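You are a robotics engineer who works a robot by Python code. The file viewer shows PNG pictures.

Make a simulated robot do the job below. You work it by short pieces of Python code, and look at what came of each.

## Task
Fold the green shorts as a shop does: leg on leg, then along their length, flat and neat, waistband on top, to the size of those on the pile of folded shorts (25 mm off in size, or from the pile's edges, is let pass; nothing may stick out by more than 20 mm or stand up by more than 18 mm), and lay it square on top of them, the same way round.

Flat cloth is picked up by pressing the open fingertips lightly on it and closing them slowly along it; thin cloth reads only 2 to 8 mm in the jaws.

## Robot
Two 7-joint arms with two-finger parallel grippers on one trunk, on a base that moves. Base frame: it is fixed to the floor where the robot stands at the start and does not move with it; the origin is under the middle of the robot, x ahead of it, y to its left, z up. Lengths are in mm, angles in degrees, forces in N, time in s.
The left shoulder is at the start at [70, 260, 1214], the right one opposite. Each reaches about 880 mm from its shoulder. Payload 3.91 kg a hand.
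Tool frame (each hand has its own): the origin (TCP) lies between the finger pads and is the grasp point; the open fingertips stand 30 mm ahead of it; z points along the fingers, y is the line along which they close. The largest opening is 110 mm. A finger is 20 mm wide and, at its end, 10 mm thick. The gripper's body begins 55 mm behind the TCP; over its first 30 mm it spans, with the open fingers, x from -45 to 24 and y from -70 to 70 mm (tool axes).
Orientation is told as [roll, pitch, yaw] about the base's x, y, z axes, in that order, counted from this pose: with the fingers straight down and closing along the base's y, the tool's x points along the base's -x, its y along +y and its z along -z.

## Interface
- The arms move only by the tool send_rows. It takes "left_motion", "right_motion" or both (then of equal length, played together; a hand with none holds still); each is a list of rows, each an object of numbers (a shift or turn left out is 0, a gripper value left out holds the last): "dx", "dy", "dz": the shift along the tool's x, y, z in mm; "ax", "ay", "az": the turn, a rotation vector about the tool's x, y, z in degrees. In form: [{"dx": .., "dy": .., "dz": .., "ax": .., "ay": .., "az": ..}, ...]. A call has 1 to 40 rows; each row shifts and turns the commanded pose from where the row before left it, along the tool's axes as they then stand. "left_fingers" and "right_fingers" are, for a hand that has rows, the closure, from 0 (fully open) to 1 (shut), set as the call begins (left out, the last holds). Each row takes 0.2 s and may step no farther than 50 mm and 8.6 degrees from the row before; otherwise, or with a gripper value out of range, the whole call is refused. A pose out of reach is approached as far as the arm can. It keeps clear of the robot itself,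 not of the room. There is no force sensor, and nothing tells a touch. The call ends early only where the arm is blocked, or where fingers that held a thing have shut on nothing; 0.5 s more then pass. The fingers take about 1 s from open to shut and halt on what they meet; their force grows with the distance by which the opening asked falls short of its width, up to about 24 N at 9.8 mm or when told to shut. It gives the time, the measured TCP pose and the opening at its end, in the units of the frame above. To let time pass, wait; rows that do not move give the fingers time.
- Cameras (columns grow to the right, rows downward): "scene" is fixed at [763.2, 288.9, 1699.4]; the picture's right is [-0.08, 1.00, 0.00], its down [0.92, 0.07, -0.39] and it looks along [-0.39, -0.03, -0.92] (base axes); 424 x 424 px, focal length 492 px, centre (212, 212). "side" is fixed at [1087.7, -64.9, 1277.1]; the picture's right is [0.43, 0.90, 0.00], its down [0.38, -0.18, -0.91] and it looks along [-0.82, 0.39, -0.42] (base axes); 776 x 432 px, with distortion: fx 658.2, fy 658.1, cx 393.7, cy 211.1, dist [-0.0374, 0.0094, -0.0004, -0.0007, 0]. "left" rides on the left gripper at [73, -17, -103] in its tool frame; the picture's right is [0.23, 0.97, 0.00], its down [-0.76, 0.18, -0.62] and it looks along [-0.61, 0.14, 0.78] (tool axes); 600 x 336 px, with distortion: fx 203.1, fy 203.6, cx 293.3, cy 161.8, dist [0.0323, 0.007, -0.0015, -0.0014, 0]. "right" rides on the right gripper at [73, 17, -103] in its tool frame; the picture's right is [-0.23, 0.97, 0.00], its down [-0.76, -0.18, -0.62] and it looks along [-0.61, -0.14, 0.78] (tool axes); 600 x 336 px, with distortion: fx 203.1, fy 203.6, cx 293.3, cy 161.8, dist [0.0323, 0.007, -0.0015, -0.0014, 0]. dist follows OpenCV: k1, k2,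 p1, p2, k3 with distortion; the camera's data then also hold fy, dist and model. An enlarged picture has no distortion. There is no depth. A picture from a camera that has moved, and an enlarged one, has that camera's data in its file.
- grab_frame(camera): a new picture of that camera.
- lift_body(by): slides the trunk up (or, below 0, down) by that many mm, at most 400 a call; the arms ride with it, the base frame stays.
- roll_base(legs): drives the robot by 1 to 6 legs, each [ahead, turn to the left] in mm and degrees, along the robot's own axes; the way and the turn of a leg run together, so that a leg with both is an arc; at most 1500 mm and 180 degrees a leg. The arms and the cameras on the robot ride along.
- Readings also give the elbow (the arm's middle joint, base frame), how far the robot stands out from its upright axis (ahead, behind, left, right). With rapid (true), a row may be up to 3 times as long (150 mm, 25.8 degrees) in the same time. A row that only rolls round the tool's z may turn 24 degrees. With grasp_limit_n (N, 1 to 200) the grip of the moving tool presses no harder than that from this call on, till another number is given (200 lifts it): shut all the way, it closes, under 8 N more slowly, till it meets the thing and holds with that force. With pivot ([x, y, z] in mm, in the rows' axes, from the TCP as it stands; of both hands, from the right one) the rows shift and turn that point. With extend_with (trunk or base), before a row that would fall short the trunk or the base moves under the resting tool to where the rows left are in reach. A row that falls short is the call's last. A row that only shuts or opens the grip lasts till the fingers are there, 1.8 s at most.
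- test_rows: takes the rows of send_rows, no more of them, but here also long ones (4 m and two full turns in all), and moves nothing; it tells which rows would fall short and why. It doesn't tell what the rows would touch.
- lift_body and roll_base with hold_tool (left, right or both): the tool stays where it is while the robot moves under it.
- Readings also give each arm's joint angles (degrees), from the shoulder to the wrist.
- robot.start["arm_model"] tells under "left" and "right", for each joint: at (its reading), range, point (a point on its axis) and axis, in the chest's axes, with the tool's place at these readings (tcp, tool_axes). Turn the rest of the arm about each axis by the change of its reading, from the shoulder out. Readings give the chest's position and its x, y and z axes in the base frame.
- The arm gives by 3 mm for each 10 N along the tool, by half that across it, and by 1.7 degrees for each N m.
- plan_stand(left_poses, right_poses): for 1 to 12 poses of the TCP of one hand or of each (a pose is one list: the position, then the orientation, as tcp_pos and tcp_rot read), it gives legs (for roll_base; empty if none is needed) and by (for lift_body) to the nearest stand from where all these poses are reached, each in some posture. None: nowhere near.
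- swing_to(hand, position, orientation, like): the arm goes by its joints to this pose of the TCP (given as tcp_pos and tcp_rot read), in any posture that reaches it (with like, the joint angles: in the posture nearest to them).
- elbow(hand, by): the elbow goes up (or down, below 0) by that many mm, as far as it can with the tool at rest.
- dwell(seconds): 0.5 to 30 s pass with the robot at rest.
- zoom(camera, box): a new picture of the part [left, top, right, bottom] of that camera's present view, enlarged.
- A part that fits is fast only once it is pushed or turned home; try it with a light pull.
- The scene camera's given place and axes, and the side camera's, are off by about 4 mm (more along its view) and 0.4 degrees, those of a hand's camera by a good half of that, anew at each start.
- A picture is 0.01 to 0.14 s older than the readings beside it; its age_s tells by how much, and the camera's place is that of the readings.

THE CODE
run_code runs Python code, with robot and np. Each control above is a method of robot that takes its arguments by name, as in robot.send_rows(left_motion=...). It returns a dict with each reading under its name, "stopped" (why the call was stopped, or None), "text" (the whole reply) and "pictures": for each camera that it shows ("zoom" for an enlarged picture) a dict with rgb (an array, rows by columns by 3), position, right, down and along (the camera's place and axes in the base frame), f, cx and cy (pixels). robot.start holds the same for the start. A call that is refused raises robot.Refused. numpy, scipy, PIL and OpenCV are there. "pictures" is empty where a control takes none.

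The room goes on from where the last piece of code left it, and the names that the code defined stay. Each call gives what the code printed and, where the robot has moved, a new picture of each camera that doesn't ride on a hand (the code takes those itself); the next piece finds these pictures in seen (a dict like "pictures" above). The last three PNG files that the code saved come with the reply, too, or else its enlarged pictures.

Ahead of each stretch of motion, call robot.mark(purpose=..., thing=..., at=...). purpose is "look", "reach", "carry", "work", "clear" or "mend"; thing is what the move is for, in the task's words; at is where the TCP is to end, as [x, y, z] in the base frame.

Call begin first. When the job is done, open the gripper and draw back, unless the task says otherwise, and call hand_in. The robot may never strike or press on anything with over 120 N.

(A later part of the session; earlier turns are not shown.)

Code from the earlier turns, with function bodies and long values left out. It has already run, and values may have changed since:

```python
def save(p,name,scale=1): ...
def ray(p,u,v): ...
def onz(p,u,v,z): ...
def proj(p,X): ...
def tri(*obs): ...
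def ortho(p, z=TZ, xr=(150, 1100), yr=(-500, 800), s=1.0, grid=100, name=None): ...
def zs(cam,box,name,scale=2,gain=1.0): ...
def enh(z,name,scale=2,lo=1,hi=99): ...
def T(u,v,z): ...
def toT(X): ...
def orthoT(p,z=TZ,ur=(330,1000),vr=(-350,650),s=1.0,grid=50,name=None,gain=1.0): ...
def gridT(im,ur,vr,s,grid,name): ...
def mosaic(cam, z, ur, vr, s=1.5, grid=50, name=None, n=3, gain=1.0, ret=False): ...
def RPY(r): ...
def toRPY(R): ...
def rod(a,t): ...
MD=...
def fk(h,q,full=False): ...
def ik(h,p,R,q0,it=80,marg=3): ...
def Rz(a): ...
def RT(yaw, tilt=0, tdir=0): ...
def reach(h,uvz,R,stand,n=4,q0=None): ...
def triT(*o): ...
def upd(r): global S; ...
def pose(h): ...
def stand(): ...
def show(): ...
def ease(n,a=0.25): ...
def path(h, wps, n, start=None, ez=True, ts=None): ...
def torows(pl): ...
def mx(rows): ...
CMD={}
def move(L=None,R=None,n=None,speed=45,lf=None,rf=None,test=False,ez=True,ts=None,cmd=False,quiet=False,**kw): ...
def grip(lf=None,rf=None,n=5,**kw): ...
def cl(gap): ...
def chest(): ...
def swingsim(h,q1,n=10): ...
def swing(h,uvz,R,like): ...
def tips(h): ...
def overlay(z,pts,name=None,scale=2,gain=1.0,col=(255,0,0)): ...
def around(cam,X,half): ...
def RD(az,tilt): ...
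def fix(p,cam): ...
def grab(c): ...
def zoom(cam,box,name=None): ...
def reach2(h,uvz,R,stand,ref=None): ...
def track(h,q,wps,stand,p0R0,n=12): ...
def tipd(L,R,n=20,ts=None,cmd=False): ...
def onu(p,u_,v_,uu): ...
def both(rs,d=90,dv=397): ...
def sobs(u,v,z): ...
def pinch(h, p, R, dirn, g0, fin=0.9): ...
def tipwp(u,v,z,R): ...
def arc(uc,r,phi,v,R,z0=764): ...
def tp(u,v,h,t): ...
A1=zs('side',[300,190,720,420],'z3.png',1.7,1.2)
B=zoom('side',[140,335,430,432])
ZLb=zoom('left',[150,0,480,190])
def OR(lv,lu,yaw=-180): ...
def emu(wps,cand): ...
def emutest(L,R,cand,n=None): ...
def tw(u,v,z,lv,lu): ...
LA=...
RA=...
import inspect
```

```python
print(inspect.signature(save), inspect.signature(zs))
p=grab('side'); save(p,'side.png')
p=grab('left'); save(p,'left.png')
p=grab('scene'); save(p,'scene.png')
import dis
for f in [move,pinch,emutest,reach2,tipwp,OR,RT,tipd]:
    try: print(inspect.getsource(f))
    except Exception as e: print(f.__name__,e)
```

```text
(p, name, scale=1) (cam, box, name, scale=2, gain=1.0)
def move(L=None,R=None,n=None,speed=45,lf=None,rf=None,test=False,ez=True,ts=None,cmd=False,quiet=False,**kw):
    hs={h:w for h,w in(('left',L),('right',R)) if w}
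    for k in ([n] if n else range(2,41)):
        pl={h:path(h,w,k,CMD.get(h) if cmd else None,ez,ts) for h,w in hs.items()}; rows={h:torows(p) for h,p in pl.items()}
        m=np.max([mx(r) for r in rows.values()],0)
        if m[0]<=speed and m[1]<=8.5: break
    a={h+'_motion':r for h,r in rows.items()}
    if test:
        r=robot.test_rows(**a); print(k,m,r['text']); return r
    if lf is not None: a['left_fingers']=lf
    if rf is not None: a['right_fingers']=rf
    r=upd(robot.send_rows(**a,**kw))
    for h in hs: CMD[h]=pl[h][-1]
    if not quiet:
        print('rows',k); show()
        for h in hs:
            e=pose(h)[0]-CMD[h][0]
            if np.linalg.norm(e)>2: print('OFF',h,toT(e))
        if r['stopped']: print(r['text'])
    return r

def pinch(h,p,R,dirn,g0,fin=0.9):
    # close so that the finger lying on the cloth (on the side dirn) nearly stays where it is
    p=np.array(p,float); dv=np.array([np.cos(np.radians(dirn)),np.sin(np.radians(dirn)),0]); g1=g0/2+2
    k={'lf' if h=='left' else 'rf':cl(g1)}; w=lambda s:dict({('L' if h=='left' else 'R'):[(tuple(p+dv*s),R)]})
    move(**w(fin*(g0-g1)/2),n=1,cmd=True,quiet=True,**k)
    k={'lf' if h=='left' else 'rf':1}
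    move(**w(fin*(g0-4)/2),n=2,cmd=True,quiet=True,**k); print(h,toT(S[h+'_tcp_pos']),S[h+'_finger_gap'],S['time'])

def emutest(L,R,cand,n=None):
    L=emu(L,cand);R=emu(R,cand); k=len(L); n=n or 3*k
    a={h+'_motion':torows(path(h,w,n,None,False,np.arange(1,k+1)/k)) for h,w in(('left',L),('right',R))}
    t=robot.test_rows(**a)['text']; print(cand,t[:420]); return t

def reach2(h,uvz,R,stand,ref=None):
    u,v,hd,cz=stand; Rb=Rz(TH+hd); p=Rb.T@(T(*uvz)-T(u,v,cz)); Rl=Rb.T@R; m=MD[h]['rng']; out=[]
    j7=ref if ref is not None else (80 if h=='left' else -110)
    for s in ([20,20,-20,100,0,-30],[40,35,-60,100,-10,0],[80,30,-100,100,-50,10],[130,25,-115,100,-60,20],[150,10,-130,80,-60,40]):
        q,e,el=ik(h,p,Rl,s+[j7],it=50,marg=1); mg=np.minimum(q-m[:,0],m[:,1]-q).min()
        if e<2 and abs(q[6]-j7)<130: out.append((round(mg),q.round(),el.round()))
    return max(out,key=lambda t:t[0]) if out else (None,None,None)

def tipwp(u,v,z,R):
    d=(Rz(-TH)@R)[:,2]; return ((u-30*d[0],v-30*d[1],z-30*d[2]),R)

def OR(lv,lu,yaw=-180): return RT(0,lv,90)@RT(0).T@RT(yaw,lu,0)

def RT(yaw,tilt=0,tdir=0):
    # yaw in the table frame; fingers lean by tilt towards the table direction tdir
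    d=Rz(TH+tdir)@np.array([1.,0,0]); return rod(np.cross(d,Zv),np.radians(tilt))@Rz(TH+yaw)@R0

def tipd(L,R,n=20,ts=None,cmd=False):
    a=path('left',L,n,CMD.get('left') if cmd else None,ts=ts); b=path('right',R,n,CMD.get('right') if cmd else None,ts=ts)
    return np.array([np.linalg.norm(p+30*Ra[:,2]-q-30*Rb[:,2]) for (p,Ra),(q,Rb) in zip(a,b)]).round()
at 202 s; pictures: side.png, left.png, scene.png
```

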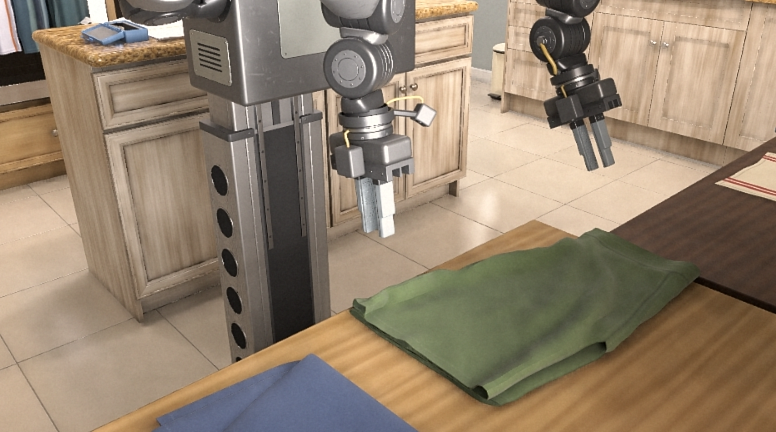

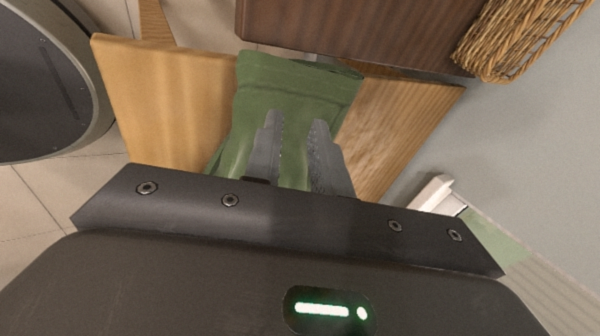

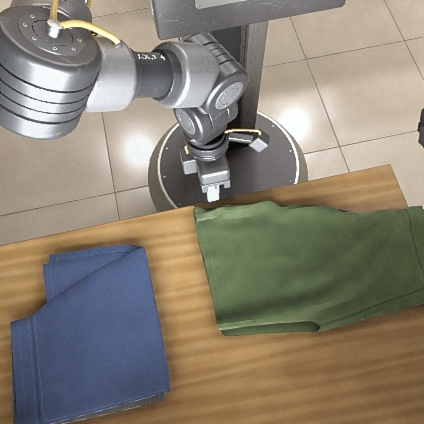

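```python
zs('side',[340,270,540,420],'z1.png',1,1.3)
zs('side',[520,210,720,360],'z2.png',1,1.3)
zs('side',[140,330,420,432],'z3.png',1,1.3)
```

```text
at 202 s; pictures: z1.png, z2.png, z3.png
```

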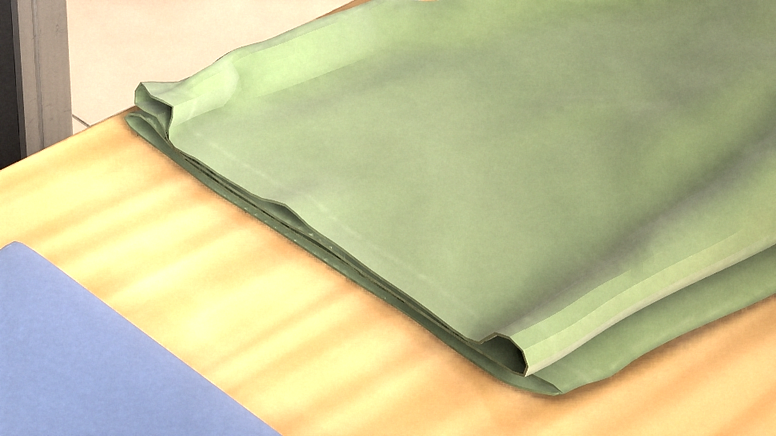

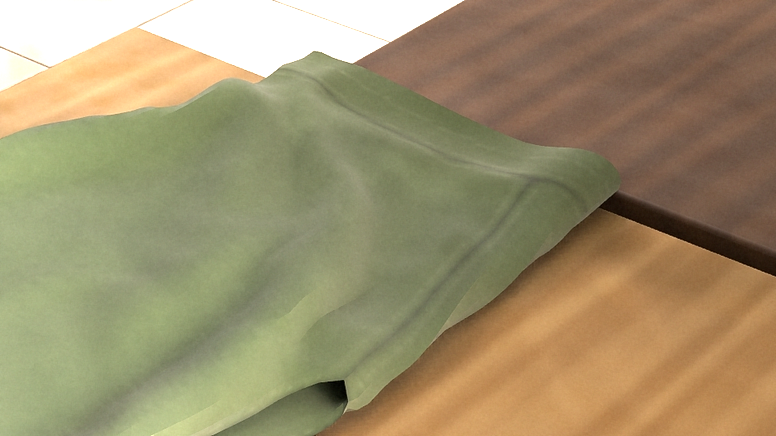

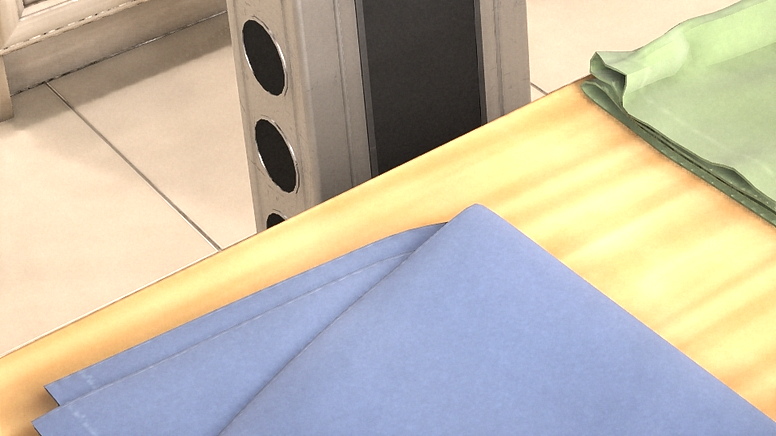

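```python
print(MD['right']['rng'].round(), MD['right']['pt'].round(), MD['right']['ax'].round(2))
import time
t0=time.time()
st=(0,0,0,1190)
for cz in (1090,1190,1290):
    print('cz',cz)
    for x in (300,380,460,540,620):
        row=[]
        for y in (0,60,120,180,240):
            m,q,el=reach2('right',(x,y,790),RT(-180),(0,0,0,cz),ref=-110)
            row.append(m)
        print(x,row)
print(time.time()-t0)
```

```text
[[ -66.  170.]
 [ -23.  147.]
 [-147.  147.]
 [   2.  144.]
 [ -84.   84.]
 [-115.  115.]
 [-172.  172.]] [[  70. -188.    0.]
 [  70. -260.    0.]
 [ 163. -256.   64.]
 [ 379. -215.  216.]
 [ 284.   -4.  178.]
 [ 316.   21.  112.]
 [ 316.   21.   57.]] [[ 0.  -1.  -0. ]
 [ 0.6  0.  -0.8]
 [ 0.8  0.   0.6]
 [-0.6 -0.1  0.8]
 [ 0.7  0.5  0.5]
 [-0.6  0.8 -0. ]
 [ 0.   0.  -1. ]]
cz 1090
300 [None, None, None, None, None]
380 [None, None, None, None, None]
460 [18, 13, 3, None, None]
540 [16, 9, None, None, None]
620 [9, None, None, None, None]
cz 1190
300 [None, None, None, None, None]
380 [18, 11, 3, None, None]
460 [18, 11, 3, None, None]
540 [17, 8, None, None, None]
620 [8, 1, None, None, None]
cz 1290
300 [16, 9, 8, 1, None]
380 [18, 11, 4, None, None]
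460 [19, 11, 1, None, None]
540 [14, 5, None, None, None]
620 [6, None, None, None, None]
12.376388311386108
at 202 s; pictures: none, as the robot has not moved
```

```python
def emu2(seq,per=3,pr=500):
    # seq: list of (stand, Lwp, Rwp)
    L=[emu([l],s)[0] for s,l,r in seq]; R=[emu([r],s)[0] for s,l,r in seq]; k=len(seq); n=per*k
    a={h+'_motion':torows(path(h,w,n,None,False,np.arange(1,k+1)/k)) for h,w in(('left',L),('right',R))}
    t=robot.test_rows(**a)['text']; print(t[:pr]); return t
def W(u,v,z,lv,lu,yaw=-180): return tipwp(u,v,z,OR(lv,lu,yaw))
uF,uN=638,440
for S1,S2 in [((75,255,-12,1190),(75,255,22,1190)),((75,255,-12,1250),(75,255,22,1250)),((80,330,-22,1220),(80,330,10,1220))]:
    seq=[(S1,W(uF,200,860,0,5,-150),W(uN,110,860,0,5,-150)),
         (S1,W(uF,95,820,6,5),W(uN,95,820,6,5)),
         (S1,W(uF,95,760,6,5),W(uN,95,760,6,5)),
         (S1,W(uF,240,870,-5,5),W(uN,240,870,0,5)),
         (S2,W(uF,240,870,-15,5),W(uN,240,870,0,5)),
         (S2,W(uF,420,780,-30,5),W(uN,420,780,-20,5)),
         (S2,W(uF,470,810,-30,5),W(uN,470,810,-15,5))]
    print(S1,S2); emu2(seq)
    for s,l,r in seq[2:]:
        print('  ',reach2('left',l[0],l[1],s,ref=60)[:2],reach2('right',r[0],r[1],s,ref=-110)[:2])
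```

```text
(75, 255, -12, 1190) (75, 255, 22, 1190)
left hand would fall short: row 15 (row 15: joint 2 at its end (1 is at the shoulder); short by 18.0 mm and 2.0 degrees; another posture of the arm reaches the last pose; with extend_with the robot looks for a place from which the rows are in reach)
right hand would fall short: row 19, 20, 21 (row 19: joint 2, 5 at its end (1 is at the shoulder); short by 8.0 mm and 0.0 degrees; the last pose is in reach with the trunk moved by -100.0 mm; with extend_with the robot looks for a place from which t
   (None, None) (21, array([  84.,   14., -115.,  118.,  -63.,  -22.,   -2.]))
   (22, array([ 101.,   14., -115.,   95.,  -62.,    4.,    3.])) (None, None)
   (None, None) (None, None)
   (24, array([  81.,    1., -109.,   57.,  -46.,   23.,  -48.])) (None, None)
   (30, array([  85.,    7., -110.,   60.,  -47.,   27.,  -49.])) (None, None)
(75, 255, -12, 1250) (75, 255, 22, 1250)
left hand would fall short: row 7, 8, 9, 15 (row 7: joint 2 at its end (1 is at the shoulder); short by 13.0 mm and 0.0 degrees; another posture of the arm reaches the last pose; with extend_with the robot looks for a place from which the rows are in reach)
right hand would fall short: row 19, 20, 21 (row 19: joint 2, 5 at its end (1 is at the shoulder); short by 14.0 mm and 0.0 degrees; the last pose is in reach with the trunk moved by -150.0 mm; with extend_with the robot looks for a place fro
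   (None, None) (23, array([  74.,   15., -114.,  110.,  -61.,  -27.,  -11.]))
   (24, array([  94.,   13., -115.,   91.,  -60.,   -2.,   -0.])) (9, array([  92.,  -14., -111.,  106.,  -70.,   -9.,   18.]))
   (None, None) (None, None)
   (20, array([  75.,   -3., -113.,   46.,  -42.,   26.,  -52.])) (None, None)
   (26, array([  79.,    3., -113.,   51.,  -44.,   28.,  -53.])) (None, None)
(80, 330, -22, 1220) (80, 330, 10, 1220)
left hand would fall short: row 9 (row 9: joint 2, 3 at its end (1 is at the shoulder); short by 8.0 mm and 0.0 degrees; another posture of the arm reaches the last pose; with extend_with the robot looks for a place from which the rows are in reach)
right hand would fall short: row 18, 19, 20, 21 (row 18: joint 2, 5 at its end (1 is at the shoulder); short by 8.0 mm and 1.0 degrees; no clear posture reaches the last pose from here; it does with the tool turned by [15.0, 2.0, 1.0] degrees about t
   (None, None) (23, array([  80.,   16., -112.,  108.,  -61.,  -20.,  -24.]))
   (22, array([  98.,   16., -116.,   96.,  -62.,   -1.,   11.])) (11, array([  97.,  -12., -109.,  110.,  -69.,   -6.,    8.]))
   (3, array([  89.,  -20., -106.,   54.,  -60.,   10.,  -22.])) (None, None)
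   (36, array([  74.,   13., -100.,   73.,  -47.,    6.,  -41.])) (None, None)
   (40, array([  80.,   20., -106.,   79.,  -44.,   10.,  -38.])) (None, None)
at 202 s; pictures: scene, side
```

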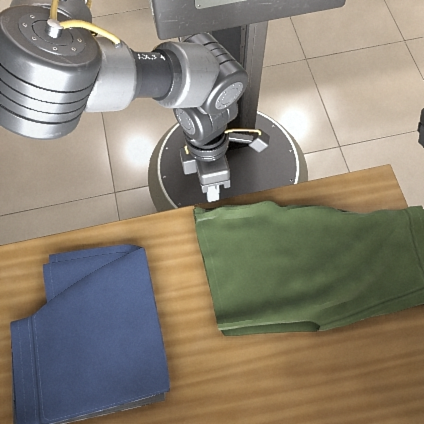

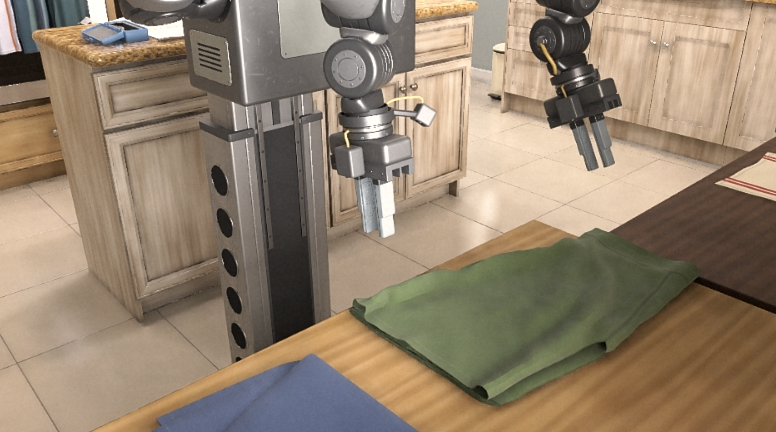

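```python
def mg(h,w,s):
    r=reach2(h,w[0],w[1],s,ref=0); return r[0] if r[0] is None else (r[0],int(r[1][1]),int(r[1][4]))
for cz in (1130,1190):
  for (su,sv,h1,h2) in [(75,255,-16,28),(60,262,-17,26)]:
    S1=(su,sv,h1,cz);S2=(su,sv,h2,cz)
    seq=[(S1,W(uF,200,860,0,10,-150),W(uN,110,860,0,5,-150)),
         (S1,W(uF,95,820,6,12),W(uN,95,820,6,5)),
         (S1,W(uF,95,760,6,12),W(uN,95,760,6,5)),
         (S1,W(uF,290,870,-30,12),W(uN,290,870,15,5)),
         (S2,W(uF,290,870,-30,12),W(uN,290,870,15,5)),
         (S2,W(uF,420,780,-30,5),W(uN,420,780,-15,0)),
         (S2,W(uF,460,790,-30,5),W(uN,460,790,-10,0))]
    print(S1,S2); emu2(seq)
    print([(mg('left',l,s),mg('right',r,s)) for s,l,r in seq[2:]])
```

```text
(75, 255, -16, 1130) (75, 255, 28, 1130)
right hand would fall short: row 14, 15, 16 (row 14: joint 4 at its end (1 is at the shoulder); short by 7.0 mm and 1.0 degrees; another posture of the arm reaches the last pose; with extend_with the robot looks for a place from which the rows are in reach)
[((10, -13, -73), (22, 9, -62)), ((24, 49, -58), (12, -11, -63)), ((9, -14, -62), None), ((16, -7, -55), (13, -10, -71)), ((19, -4, -55), (12, -11, -72))]
(60, 262, -17, 1130) (60, 262, 26, 1130)
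right hand would fall short: row 15 (row 15: joint 3, 4 at its end (1 is at the shoulder); short by 50.0 mm and 10.0 degrees; another posture of the arm reaches the last pose; with extend_with the robot looks for a place from which the rows are in reach)
[((10, -13, -73), (22, 10, -62)), ((26, 49, -58), (12, -11, -64)), ((9, -14, -62), None), ((16, -7, -52), (12, -10, -72)), ((19, -4, -55), (12, -11, -72))]
(75, 255, -16, 1190) (75, 255, 28, 1190)
right hand would fall short: row 15 (row 15: joint 3, 4 at its end (1 is at the shoulder); short by 44.0 mm and 9.0 degrees; another posture of the arm reaches the last pose; with extend_with the robot looks for a place from which the rows are in reach)
[((9, -13, -75), (22, 10, -62)), ((27, 49, -54), (11, -12, -65)), ((9, -14, -55), None), ((13, -10, -46), (12, -11, -71)), ((16, -7, -51), (12, -11, -72))]
(60, 262, -17, 1190) (60, 262, 26, 1190)
right hand would fall short: row 15 (row 15: joint 3, 4 at its end (1 is at the shoulder); short by 13.0 mm and 2.0 degrees; another posture of the arm reaches the last pose; with extend_with the robot looks for a place from which the rows are in reach)
[((9, -13, -75), (23, 10, -61)), ((30, 49, -54), (12, -11, -65)), ((8, -15, -61), None), ((13, -10, -42), (12, -11, -72)), ((16, -7, -48), (11, -12, -73))]
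at 202 s; pictures: scene, side
```

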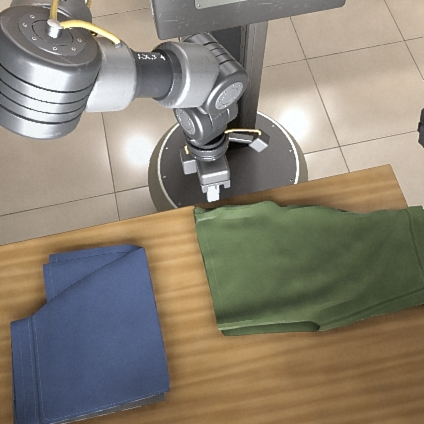

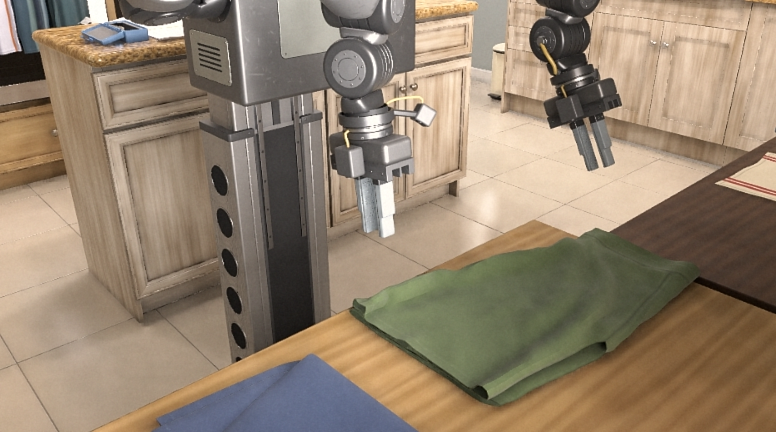

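```python
for cz in (1150,1190):
  for (su,sv,h1,h2) in [(37,268,-17,22),(60,265,-15,23)]:
    S1=(su,sv,h1,cz);S2=(su,sv,h2,cz)
    seq=[(S1,W(uF,200,860,0,10,-150),W(uN,110,860,0,5,-150)),
         (S1,W(uF,95,820,6,14),W(uN,95,820,6,0)),
         (S1,W(uF,95,760,6,14),W(uN,95,760,6,0)),
         (S1,W(uF,275,880,-30,12),W(uN,275,880,5,0)),
         (S2,W(uF,275,880,-30,12),W(uN,275,880,5,0)),
         (S2,W(uF,420,780,-30,8),W(uN,420,780,-15,0)),
         (S2,W(uF,460,790,-30,8),W(uN,460,790,-10,0))]
    print(S1,S2); emu2(seq)
    print([(mg('left',l,s),mg('right',r,s)) for s,l,r in seq[2:]])
```

```text
(37, 268, -17, 1150) (37, 268, 22, 1150)
every row is in reach
[((8, -14, -76), (23, 9, -61)), ((33, 45, -50), (7, -16, -67)), ((9, -14, -63), (7, 24, -70)), ((20, -3, -53), (10, -13, -74)), ((24, 1, -54), (9, -14, -74))]
(60, 265, -15, 1150) (60, 265, 23, 1150)
every row is in reach
[((7, -16, -76), (22, 12, -62)), ((30, 43, -53), (9, -14, -66)), ((12, -11, -56), (3, 21, -64)), ((23, 0, -61), (10, -13, -74)), ((27, 4, -55), (9, -14, -73))]
(37, 268, -17, 1190) (37, 268, 22, 1190)
every row is in reach
[((7, -15, -77), (23, 9, -61)), ((35, 45, -47), (7, -16, -68)), ((9, -14, -55), (9, 24, -70)), ((18, -5, -51), (9, -13, -75)), ((22, -1, -49), (9, -14, -75))]
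(60, 265, -15, 1190) (60, 265, 23, 1190)
every row is in reach
[((6, -16, -78), (23, 12, -61)), ((32, 43, -50), (8, -15, -67)), ((11, -12, -61), (5, 20, -65)), ((21, -2, -59), (9, -13, -75)), ((25, 2, -53), (8, -15, -75))]
at 202 s; pictures: scene, side
```

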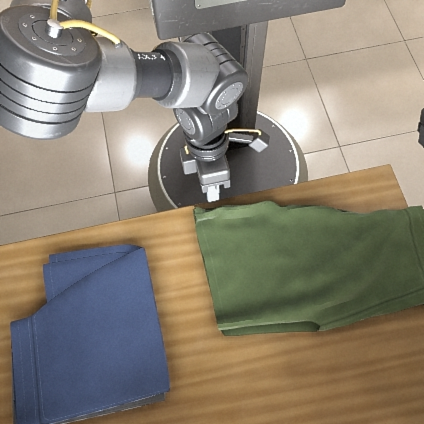

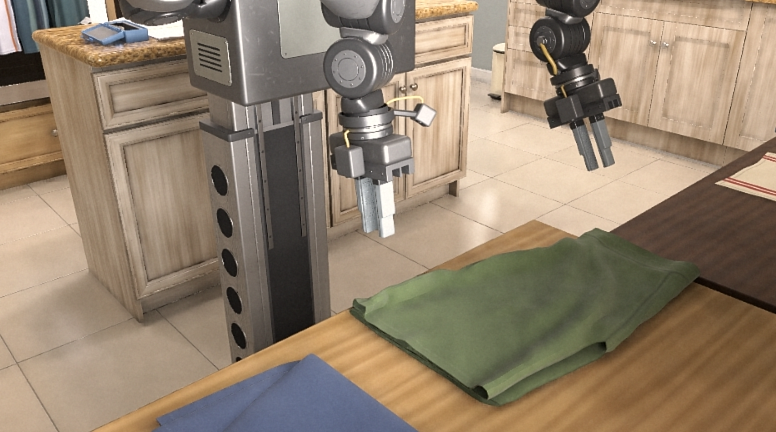

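```python
uF,uN=634,441
robot.mark(purpose='reach',thing='hems of the green shorts',at=list(T(uF,96,790)))
upd(robot.roll_base(legs=[[0,-17.2]])); show()
L=[W(uF-20,200,850,3,10,-155),W(uF,99,800,6,13)]
R=[W(uN-15,85,850,3,0,-150),W(uN,99,800,6,0)]
r=move(L,R,test=True)
if 'every row' in r['text']:
    move(L,R,lf=cl(44),rf=cl(44))
    save(grab('left'),'l.png',2); save(grab('right'),'r.png',2); zs('side',[320,230,560,420],'z1.png',1,1.2)
```

```text
t 203.3 stopped None stand [  34.8  264.9  -17.3 1189.6]
left T [553.8 381.9 920.8] z [ 45. -14. -88.] x [29. 96. -0.] gap 20.2 q [106.1, 38.4, -121.2, 138.1, -69.3, -34.7, 96.0] elb [ 537.  606. 1261.]
right T [362.2  17.4 914.6] z [ 13.  -4. -99.] x [29. 96. -0.] gap 22.0 q [111.3, 12.6, -122.1, 136.0, -59.9, -10.5, -63.3] elb [ 350. -165. 1310.]
12 [34.6  7.9] every row is in reach
rows 12
t 206.1 stopped None stand [  34.8  264.9  -17.3 1187.6]
left T [627.5  95.  829.6] z [ 23.  11. -97.] x [97. -2. 23.] gap 44.1 q [92.1, -14.9, -126.5, 54.6, -66.2, 9.1, -0.1] elb [ 489.  270. 1182.]
right T [441.4  95.1 830.3] z [  0.  10. -99.] x [100.  -1.   0.] gap 43.9 q [94.7, 6.6, -117.6, 106.3, -56.7, -2.0, -9.3] elb [ 385. -133. 1204.]
at 206 s; pictures: scene, side, l.png, r.png, z1.png
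```

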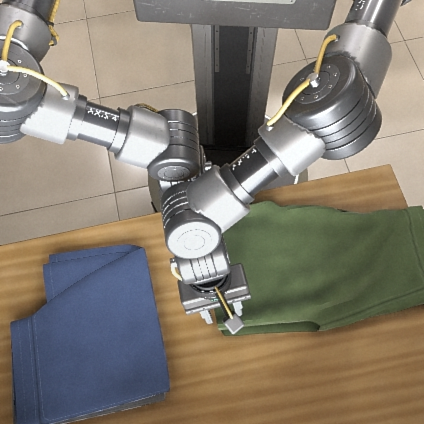

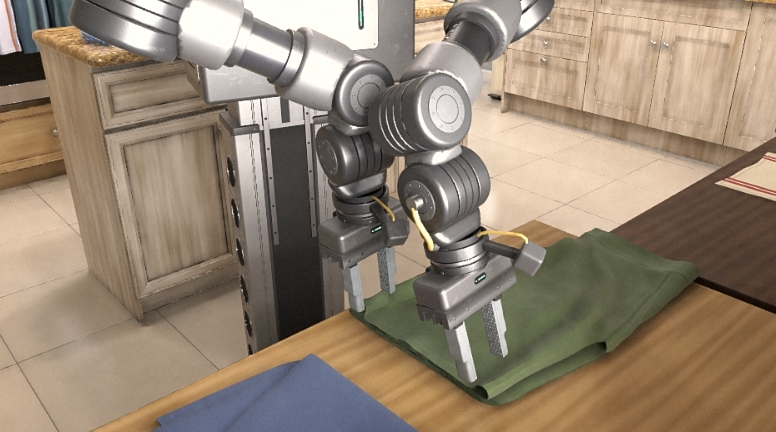

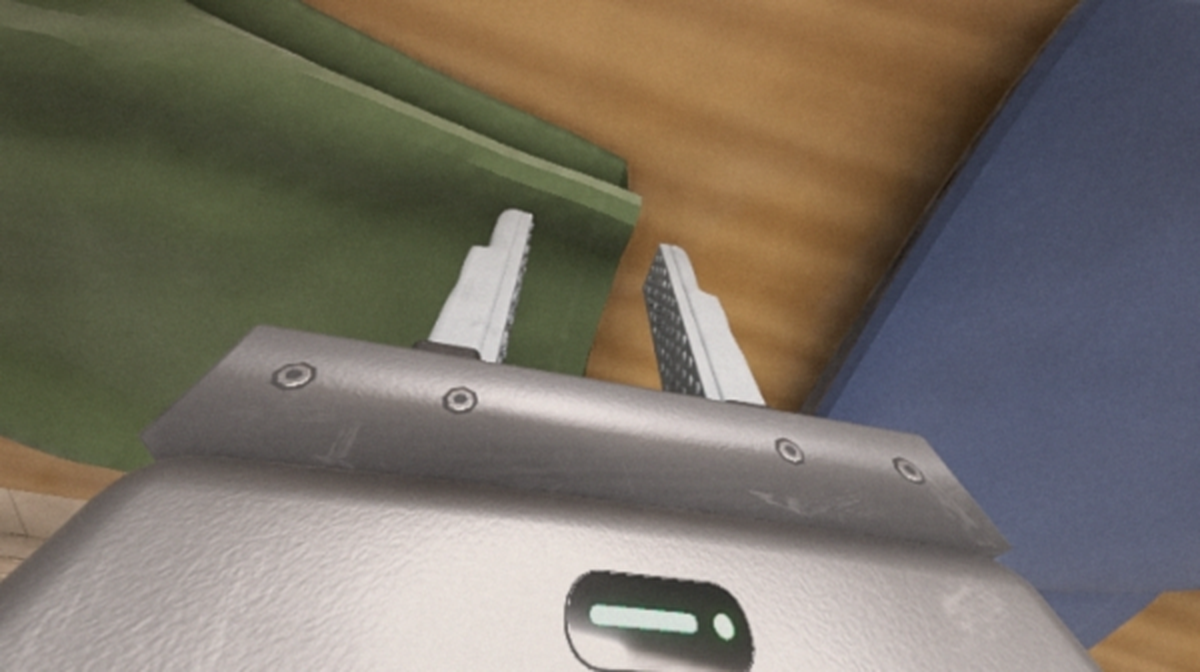

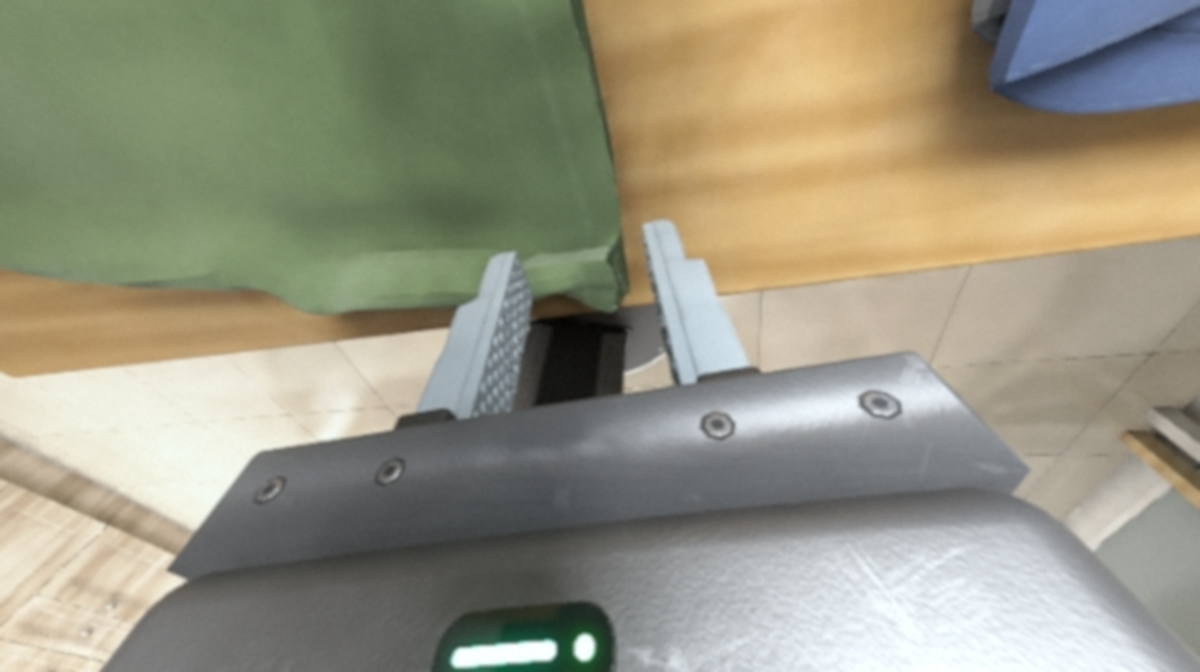

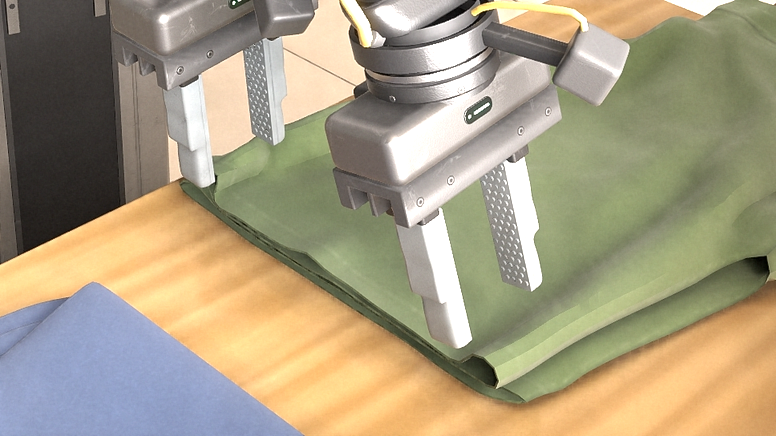

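```python
pl=grab('left'); pr=grab('right')
for p,pts in ((pl,[(612,285),(590,365),(626,170),(640,205)]),(pr,[(585,10),(603,120),(619,210),(626,285)])):
    for x,y in pts: print([toT(onz(p,x/2,y/2,z)).round() for z in (763,768)])
```

```text
[array([614.,  83., 763.]), array([616.,  83., 768.])]
[array([569.,  83., 763.]), array([572.,  83., 768.])]
[array([665.,  90., 763.]), array([665.,  90., 768.])]
[array([652.,  80., 763.]), array([653.,  81., 768.])]
[array([510.,  85., 763.]), array([510.,  85., 768.])]
[array([477.,  86., 763.]), array([478.,  86., 768.])]
[array([441.,  87., 763.]), array([444.,  86., 768.])]
[array([403.,  91., 763.]), array([406.,  90., 768.])]
at 206 s; pictures: none, as the robot has not moved
```

```python
wl=W(uF,98,763.7,6,13); wr=W(uN+1,101,761.5,6,0)
move([wl],[wr],n=5,cmd=True)
for h in ('left','right'): print(h,toT(pose(h)[0]-CMD[h][0]).round(1),[toT(t).round(1) for t in tips(h)])
zs('side',[320,260,540,420],'z1.png',1,1.2); save(grab('left'),'l.png',2); save(grab('right'),'r.png',2)
```

```text
rows 5
t 207.4 stopped None stand [  34.8  264.9  -17.3 1189.9]
left T [627.6  95.1 794.6] z [ 23.  10. -97.] x [97. -3. 23.] gap 43.9 q [86.3, -15.7, -125.6, 48.5, -65.9, 5.7, -4.4] elb [ 483.  266. 1149.]
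right T [442.1  97.1 793.4] z [  0.  10. -99.] x [100.  -0.   0.] gap 43.9 q [90.1, 5.5, -119.9, 102.2, -54.8, -4.7, -12.4] elb [ 387. -126. 1175.]
OFF right [ 0.1 -0.8  2.1]
left [0.3 0.2 1.8] [array([624.8, 120.3, 765.6]), array([644.2, 119.8, 770.2]), array([624.7,  76.6, 760.9]), array([644.2,  76.1, 765.5])]
right [ 0.1 -0.8  2.1] [array([432.2, 122.1, 765.8]), array([452.2, 122. , 765.9]), array([432. ,  78.4, 761.3]), array([452. ,  78.3, 761.3])]
at 208 s; pictures: scene, side, z1.png, l.png, r.png
```

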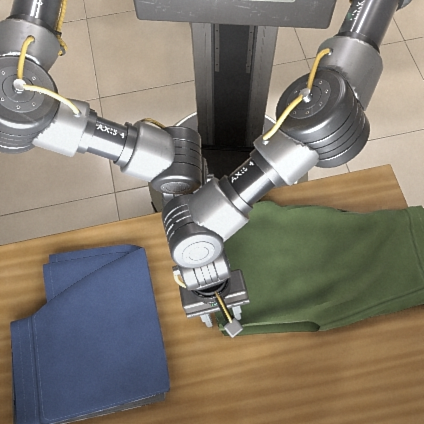

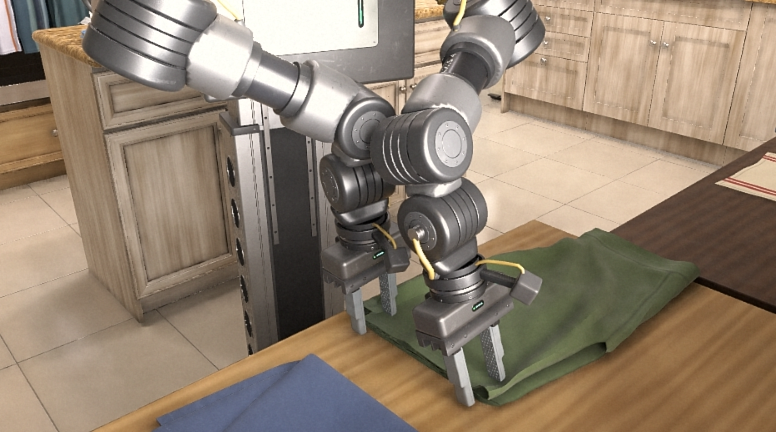

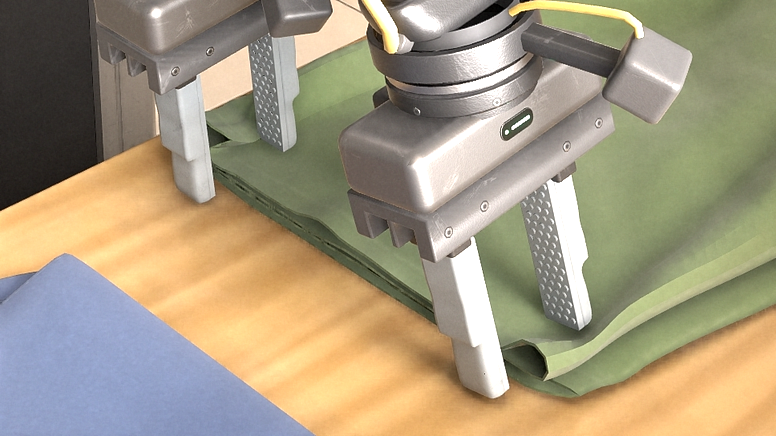

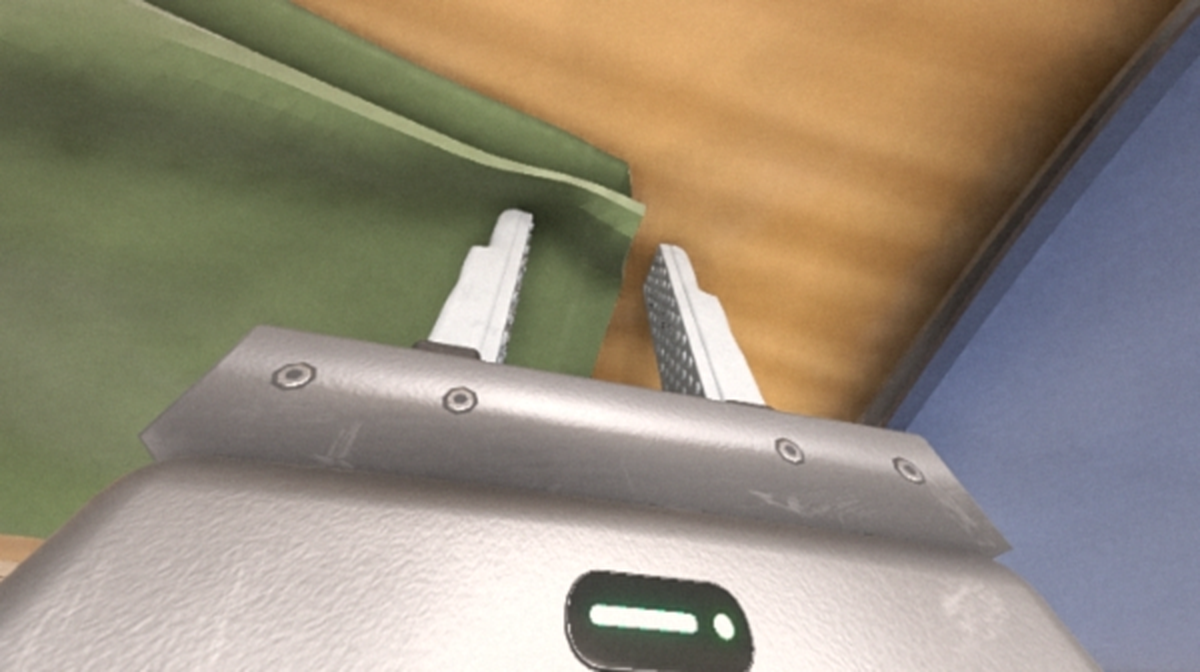

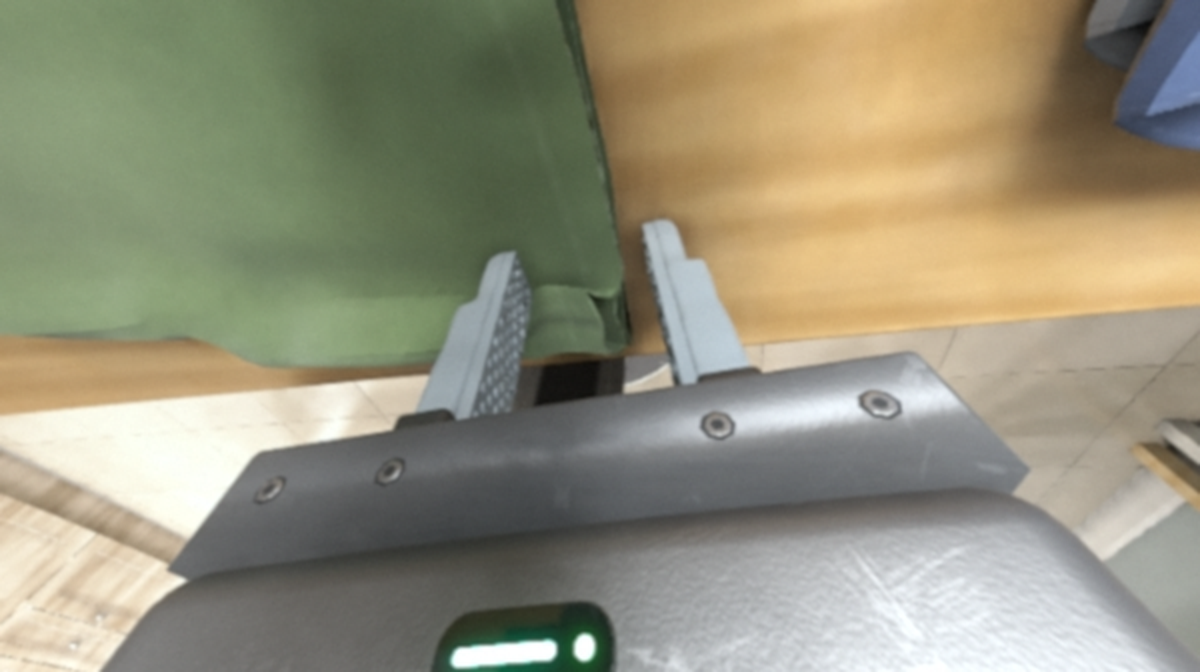

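```python
def sh(w,du=0,dv=0,dz=0): return ((w[0][0]+du,w[0][1]+dv,w[0][2]+dz),w[1])
def pinch2(wl,wr,sgn,g0,gend=6,fin=0.9):
    g1=g0/2+2
    a=sgn*fin*(g0-g1)/2; b=sgn*fin*(g0-gend)/2
    move([sh(wl,0,a)],[sh(wr,0,a)],n=1,cmd=True,quiet=True,lf=cl(g1),rf=cl(g1))
    move([sh(wl,0,b)],[sh(wr,0,b)],n=2,cmd=True,quiet=True,lf=1,rf=1)
    show()
pinch2(wl,wr,1,44)
zs('side',[320,260,540,420],'z1.png',1,1.2); save(grab('left'),'l.png',2); save(grab('right'),'r.png',2)
```

```text
t 209.8 stopped None stand [  34.8  264.9  -17.3 1189.8]
left T [626.7 111.8 795.2] z [ 23.  10. -97.] x [97. -3. 22.] gap 8.8 q [87.3, -11.9, -124.0, 54.9, -65.7, 3.0, -2.6] elb [ 498.  286. 1155.]
right T [442.1 114.  794.7] z [  1.  11. -99.] x [100.  -1.   1.] gap 4.9 q [89.8, 3.4, -119.0, 101.4, -55.4, -4.8, -10.9] elb [ 391. -113. 1173.]
at 210 s; pictures: scene, side, z1.png, l.png, r.png
```

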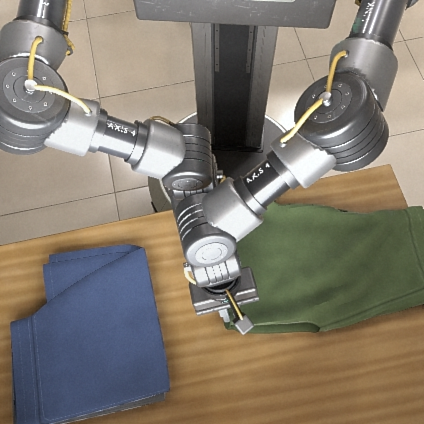

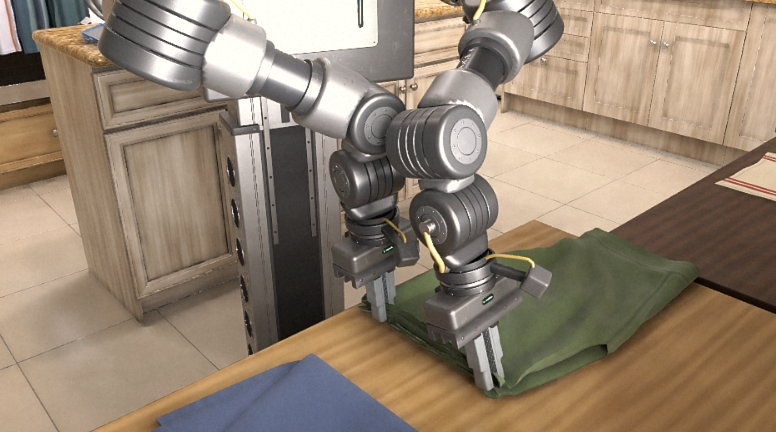

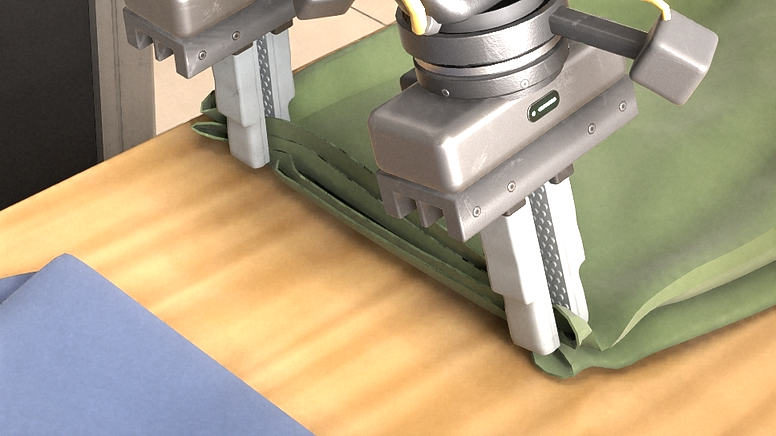

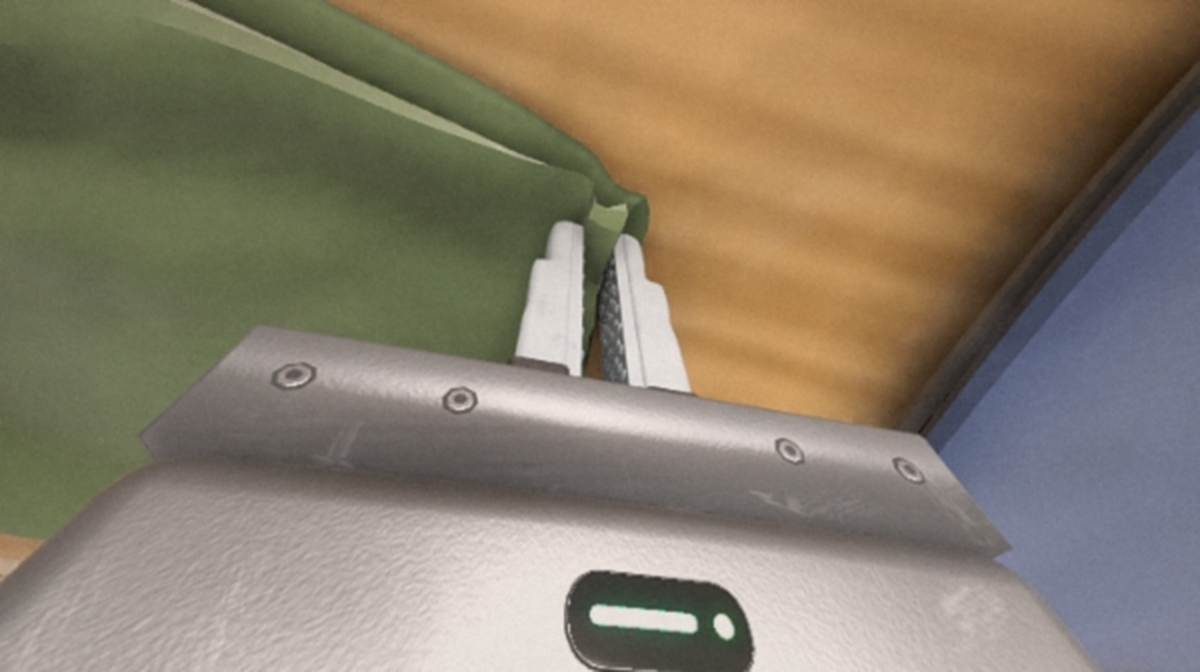

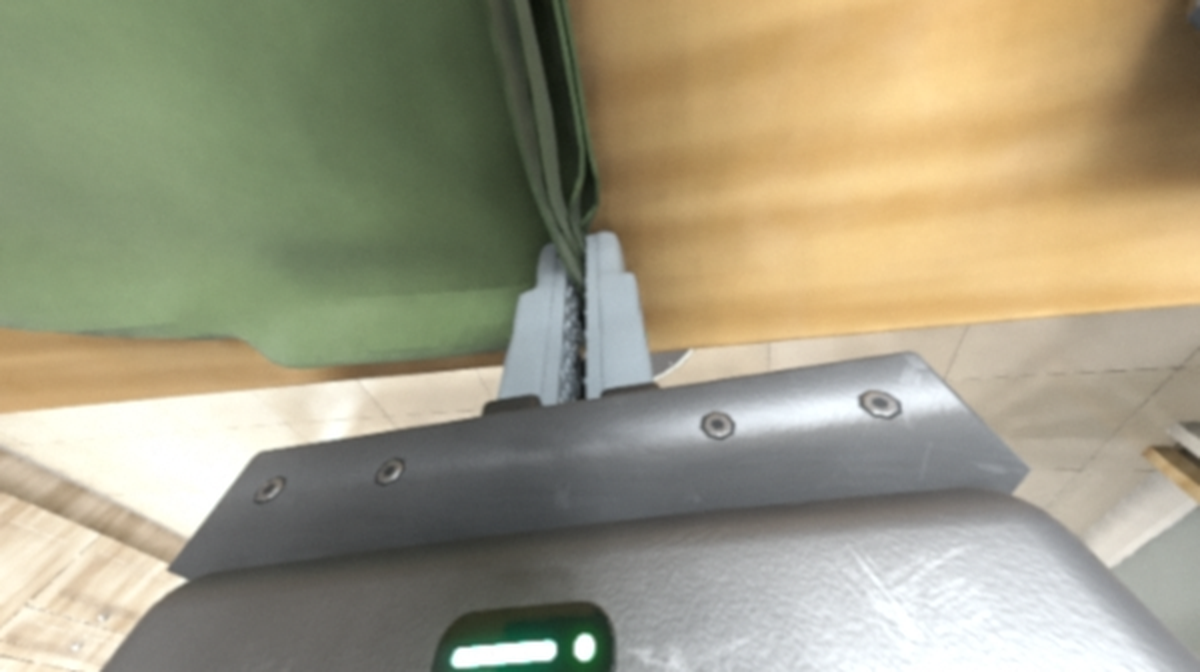

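```python
robot.mark(purpose='work',thing='fold the green shorts along their length',at=list(T(uF,420,810)))
L=[W(uF,150,812,0,13),W(uF,272,890,-28,12)]
R=[W(uN+1,152,810,6,0),W(uN+1,274,888,5,0)]
print(tipd(L,R,10,cmd=True))
r=move(L,R,test=True,n=9,cmd=True)
if 'every row' in r['text']:
    move(L,R,n=9,cmd=True)
    zs('side',[340,180,700,420],'z1.png',1,1.2); save(grab('left'),'l.png',2); save(grab('right'),'r.png',2)
```

```text
[192. 192. 192. 192. 192. 192. 192. 192. 192. 192. 192.]
9 [28.8  5.1] every row is in reach
rows 9
t 212.3 stopped None stand [  34.8  264.9  -17.3 1188. ]
left T [627.8 285.7 916. ] z [ 21. -45. -87.] x [98. 10. 18.] gap 3.8 q [97.2, 42.6, -110.5, 111.1, -45.0, -10.0, -5.0] elb [ 535.  628. 1215.]
right T [442.3 270.5 918. ] z [  -0.    9. -100.] x [100.   0.  -0.] gap 4.7 q [102.4, -16.9, -105.5, 94.2, -64.8, 10.1, 4.8] elb [ 400.   25. 1256.]
at 212 s; pictures: scene, side, z1.png, l.png, r.png
```

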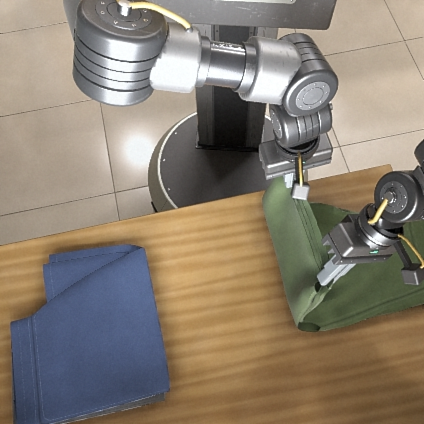

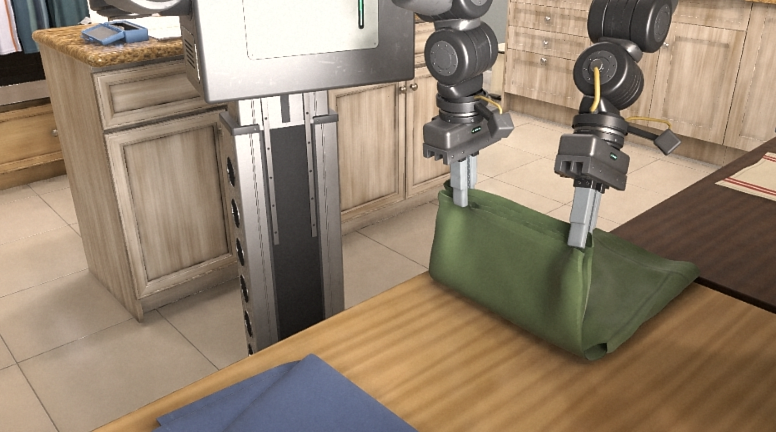

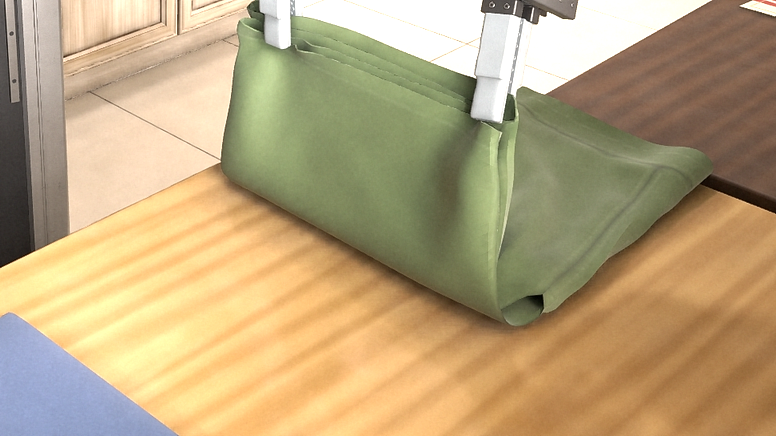

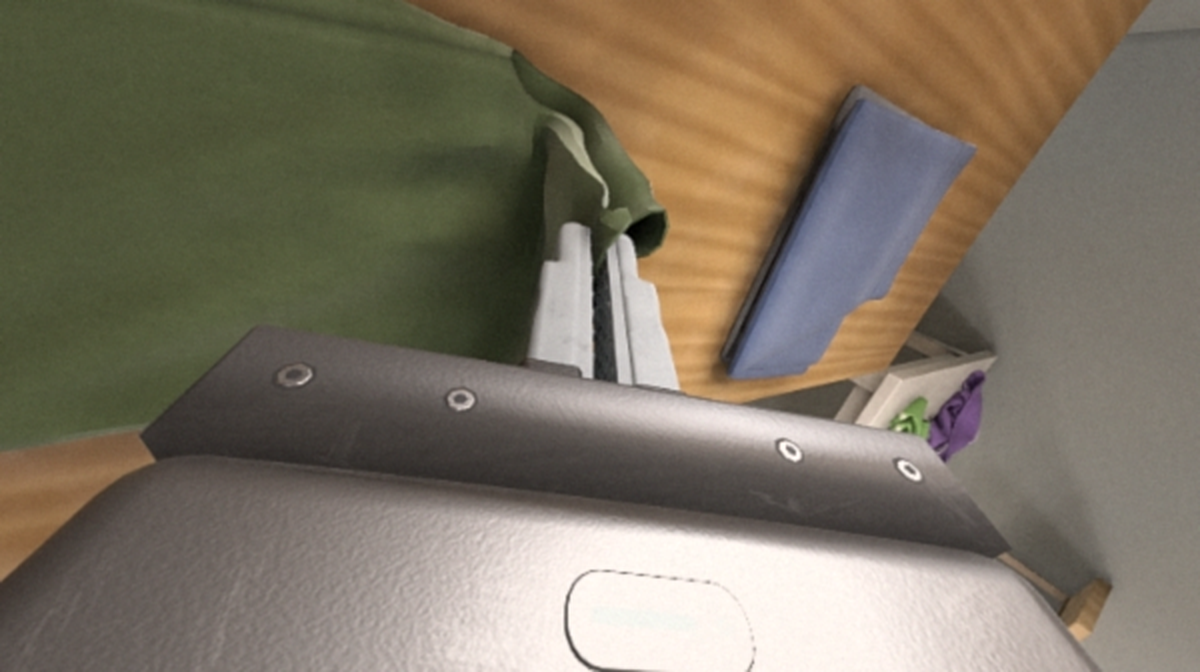

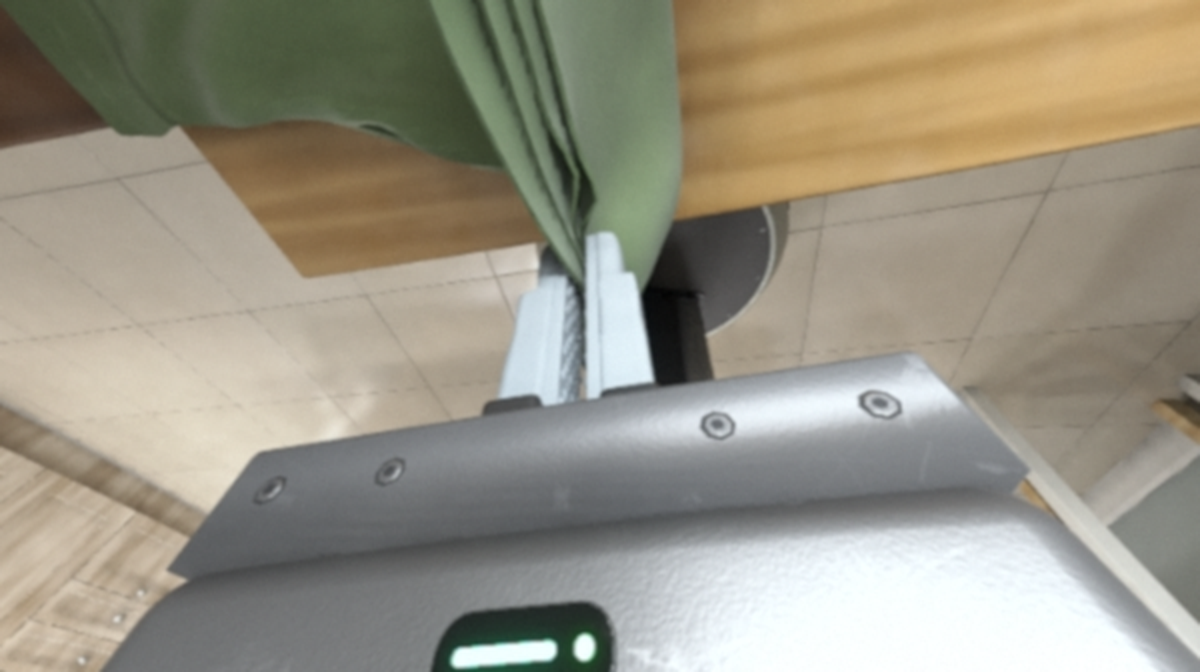

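```python
zs('side',[545,205,625,275],'z1.png',1,1.3); zs('scene',[280,250,350,340],'z2.png',2,1.3); zs('side',[425,165,505,235],'z3.png',1,1.3)
```

```text
at 212 s; pictures: z1.png, z2.png, z3.png
```

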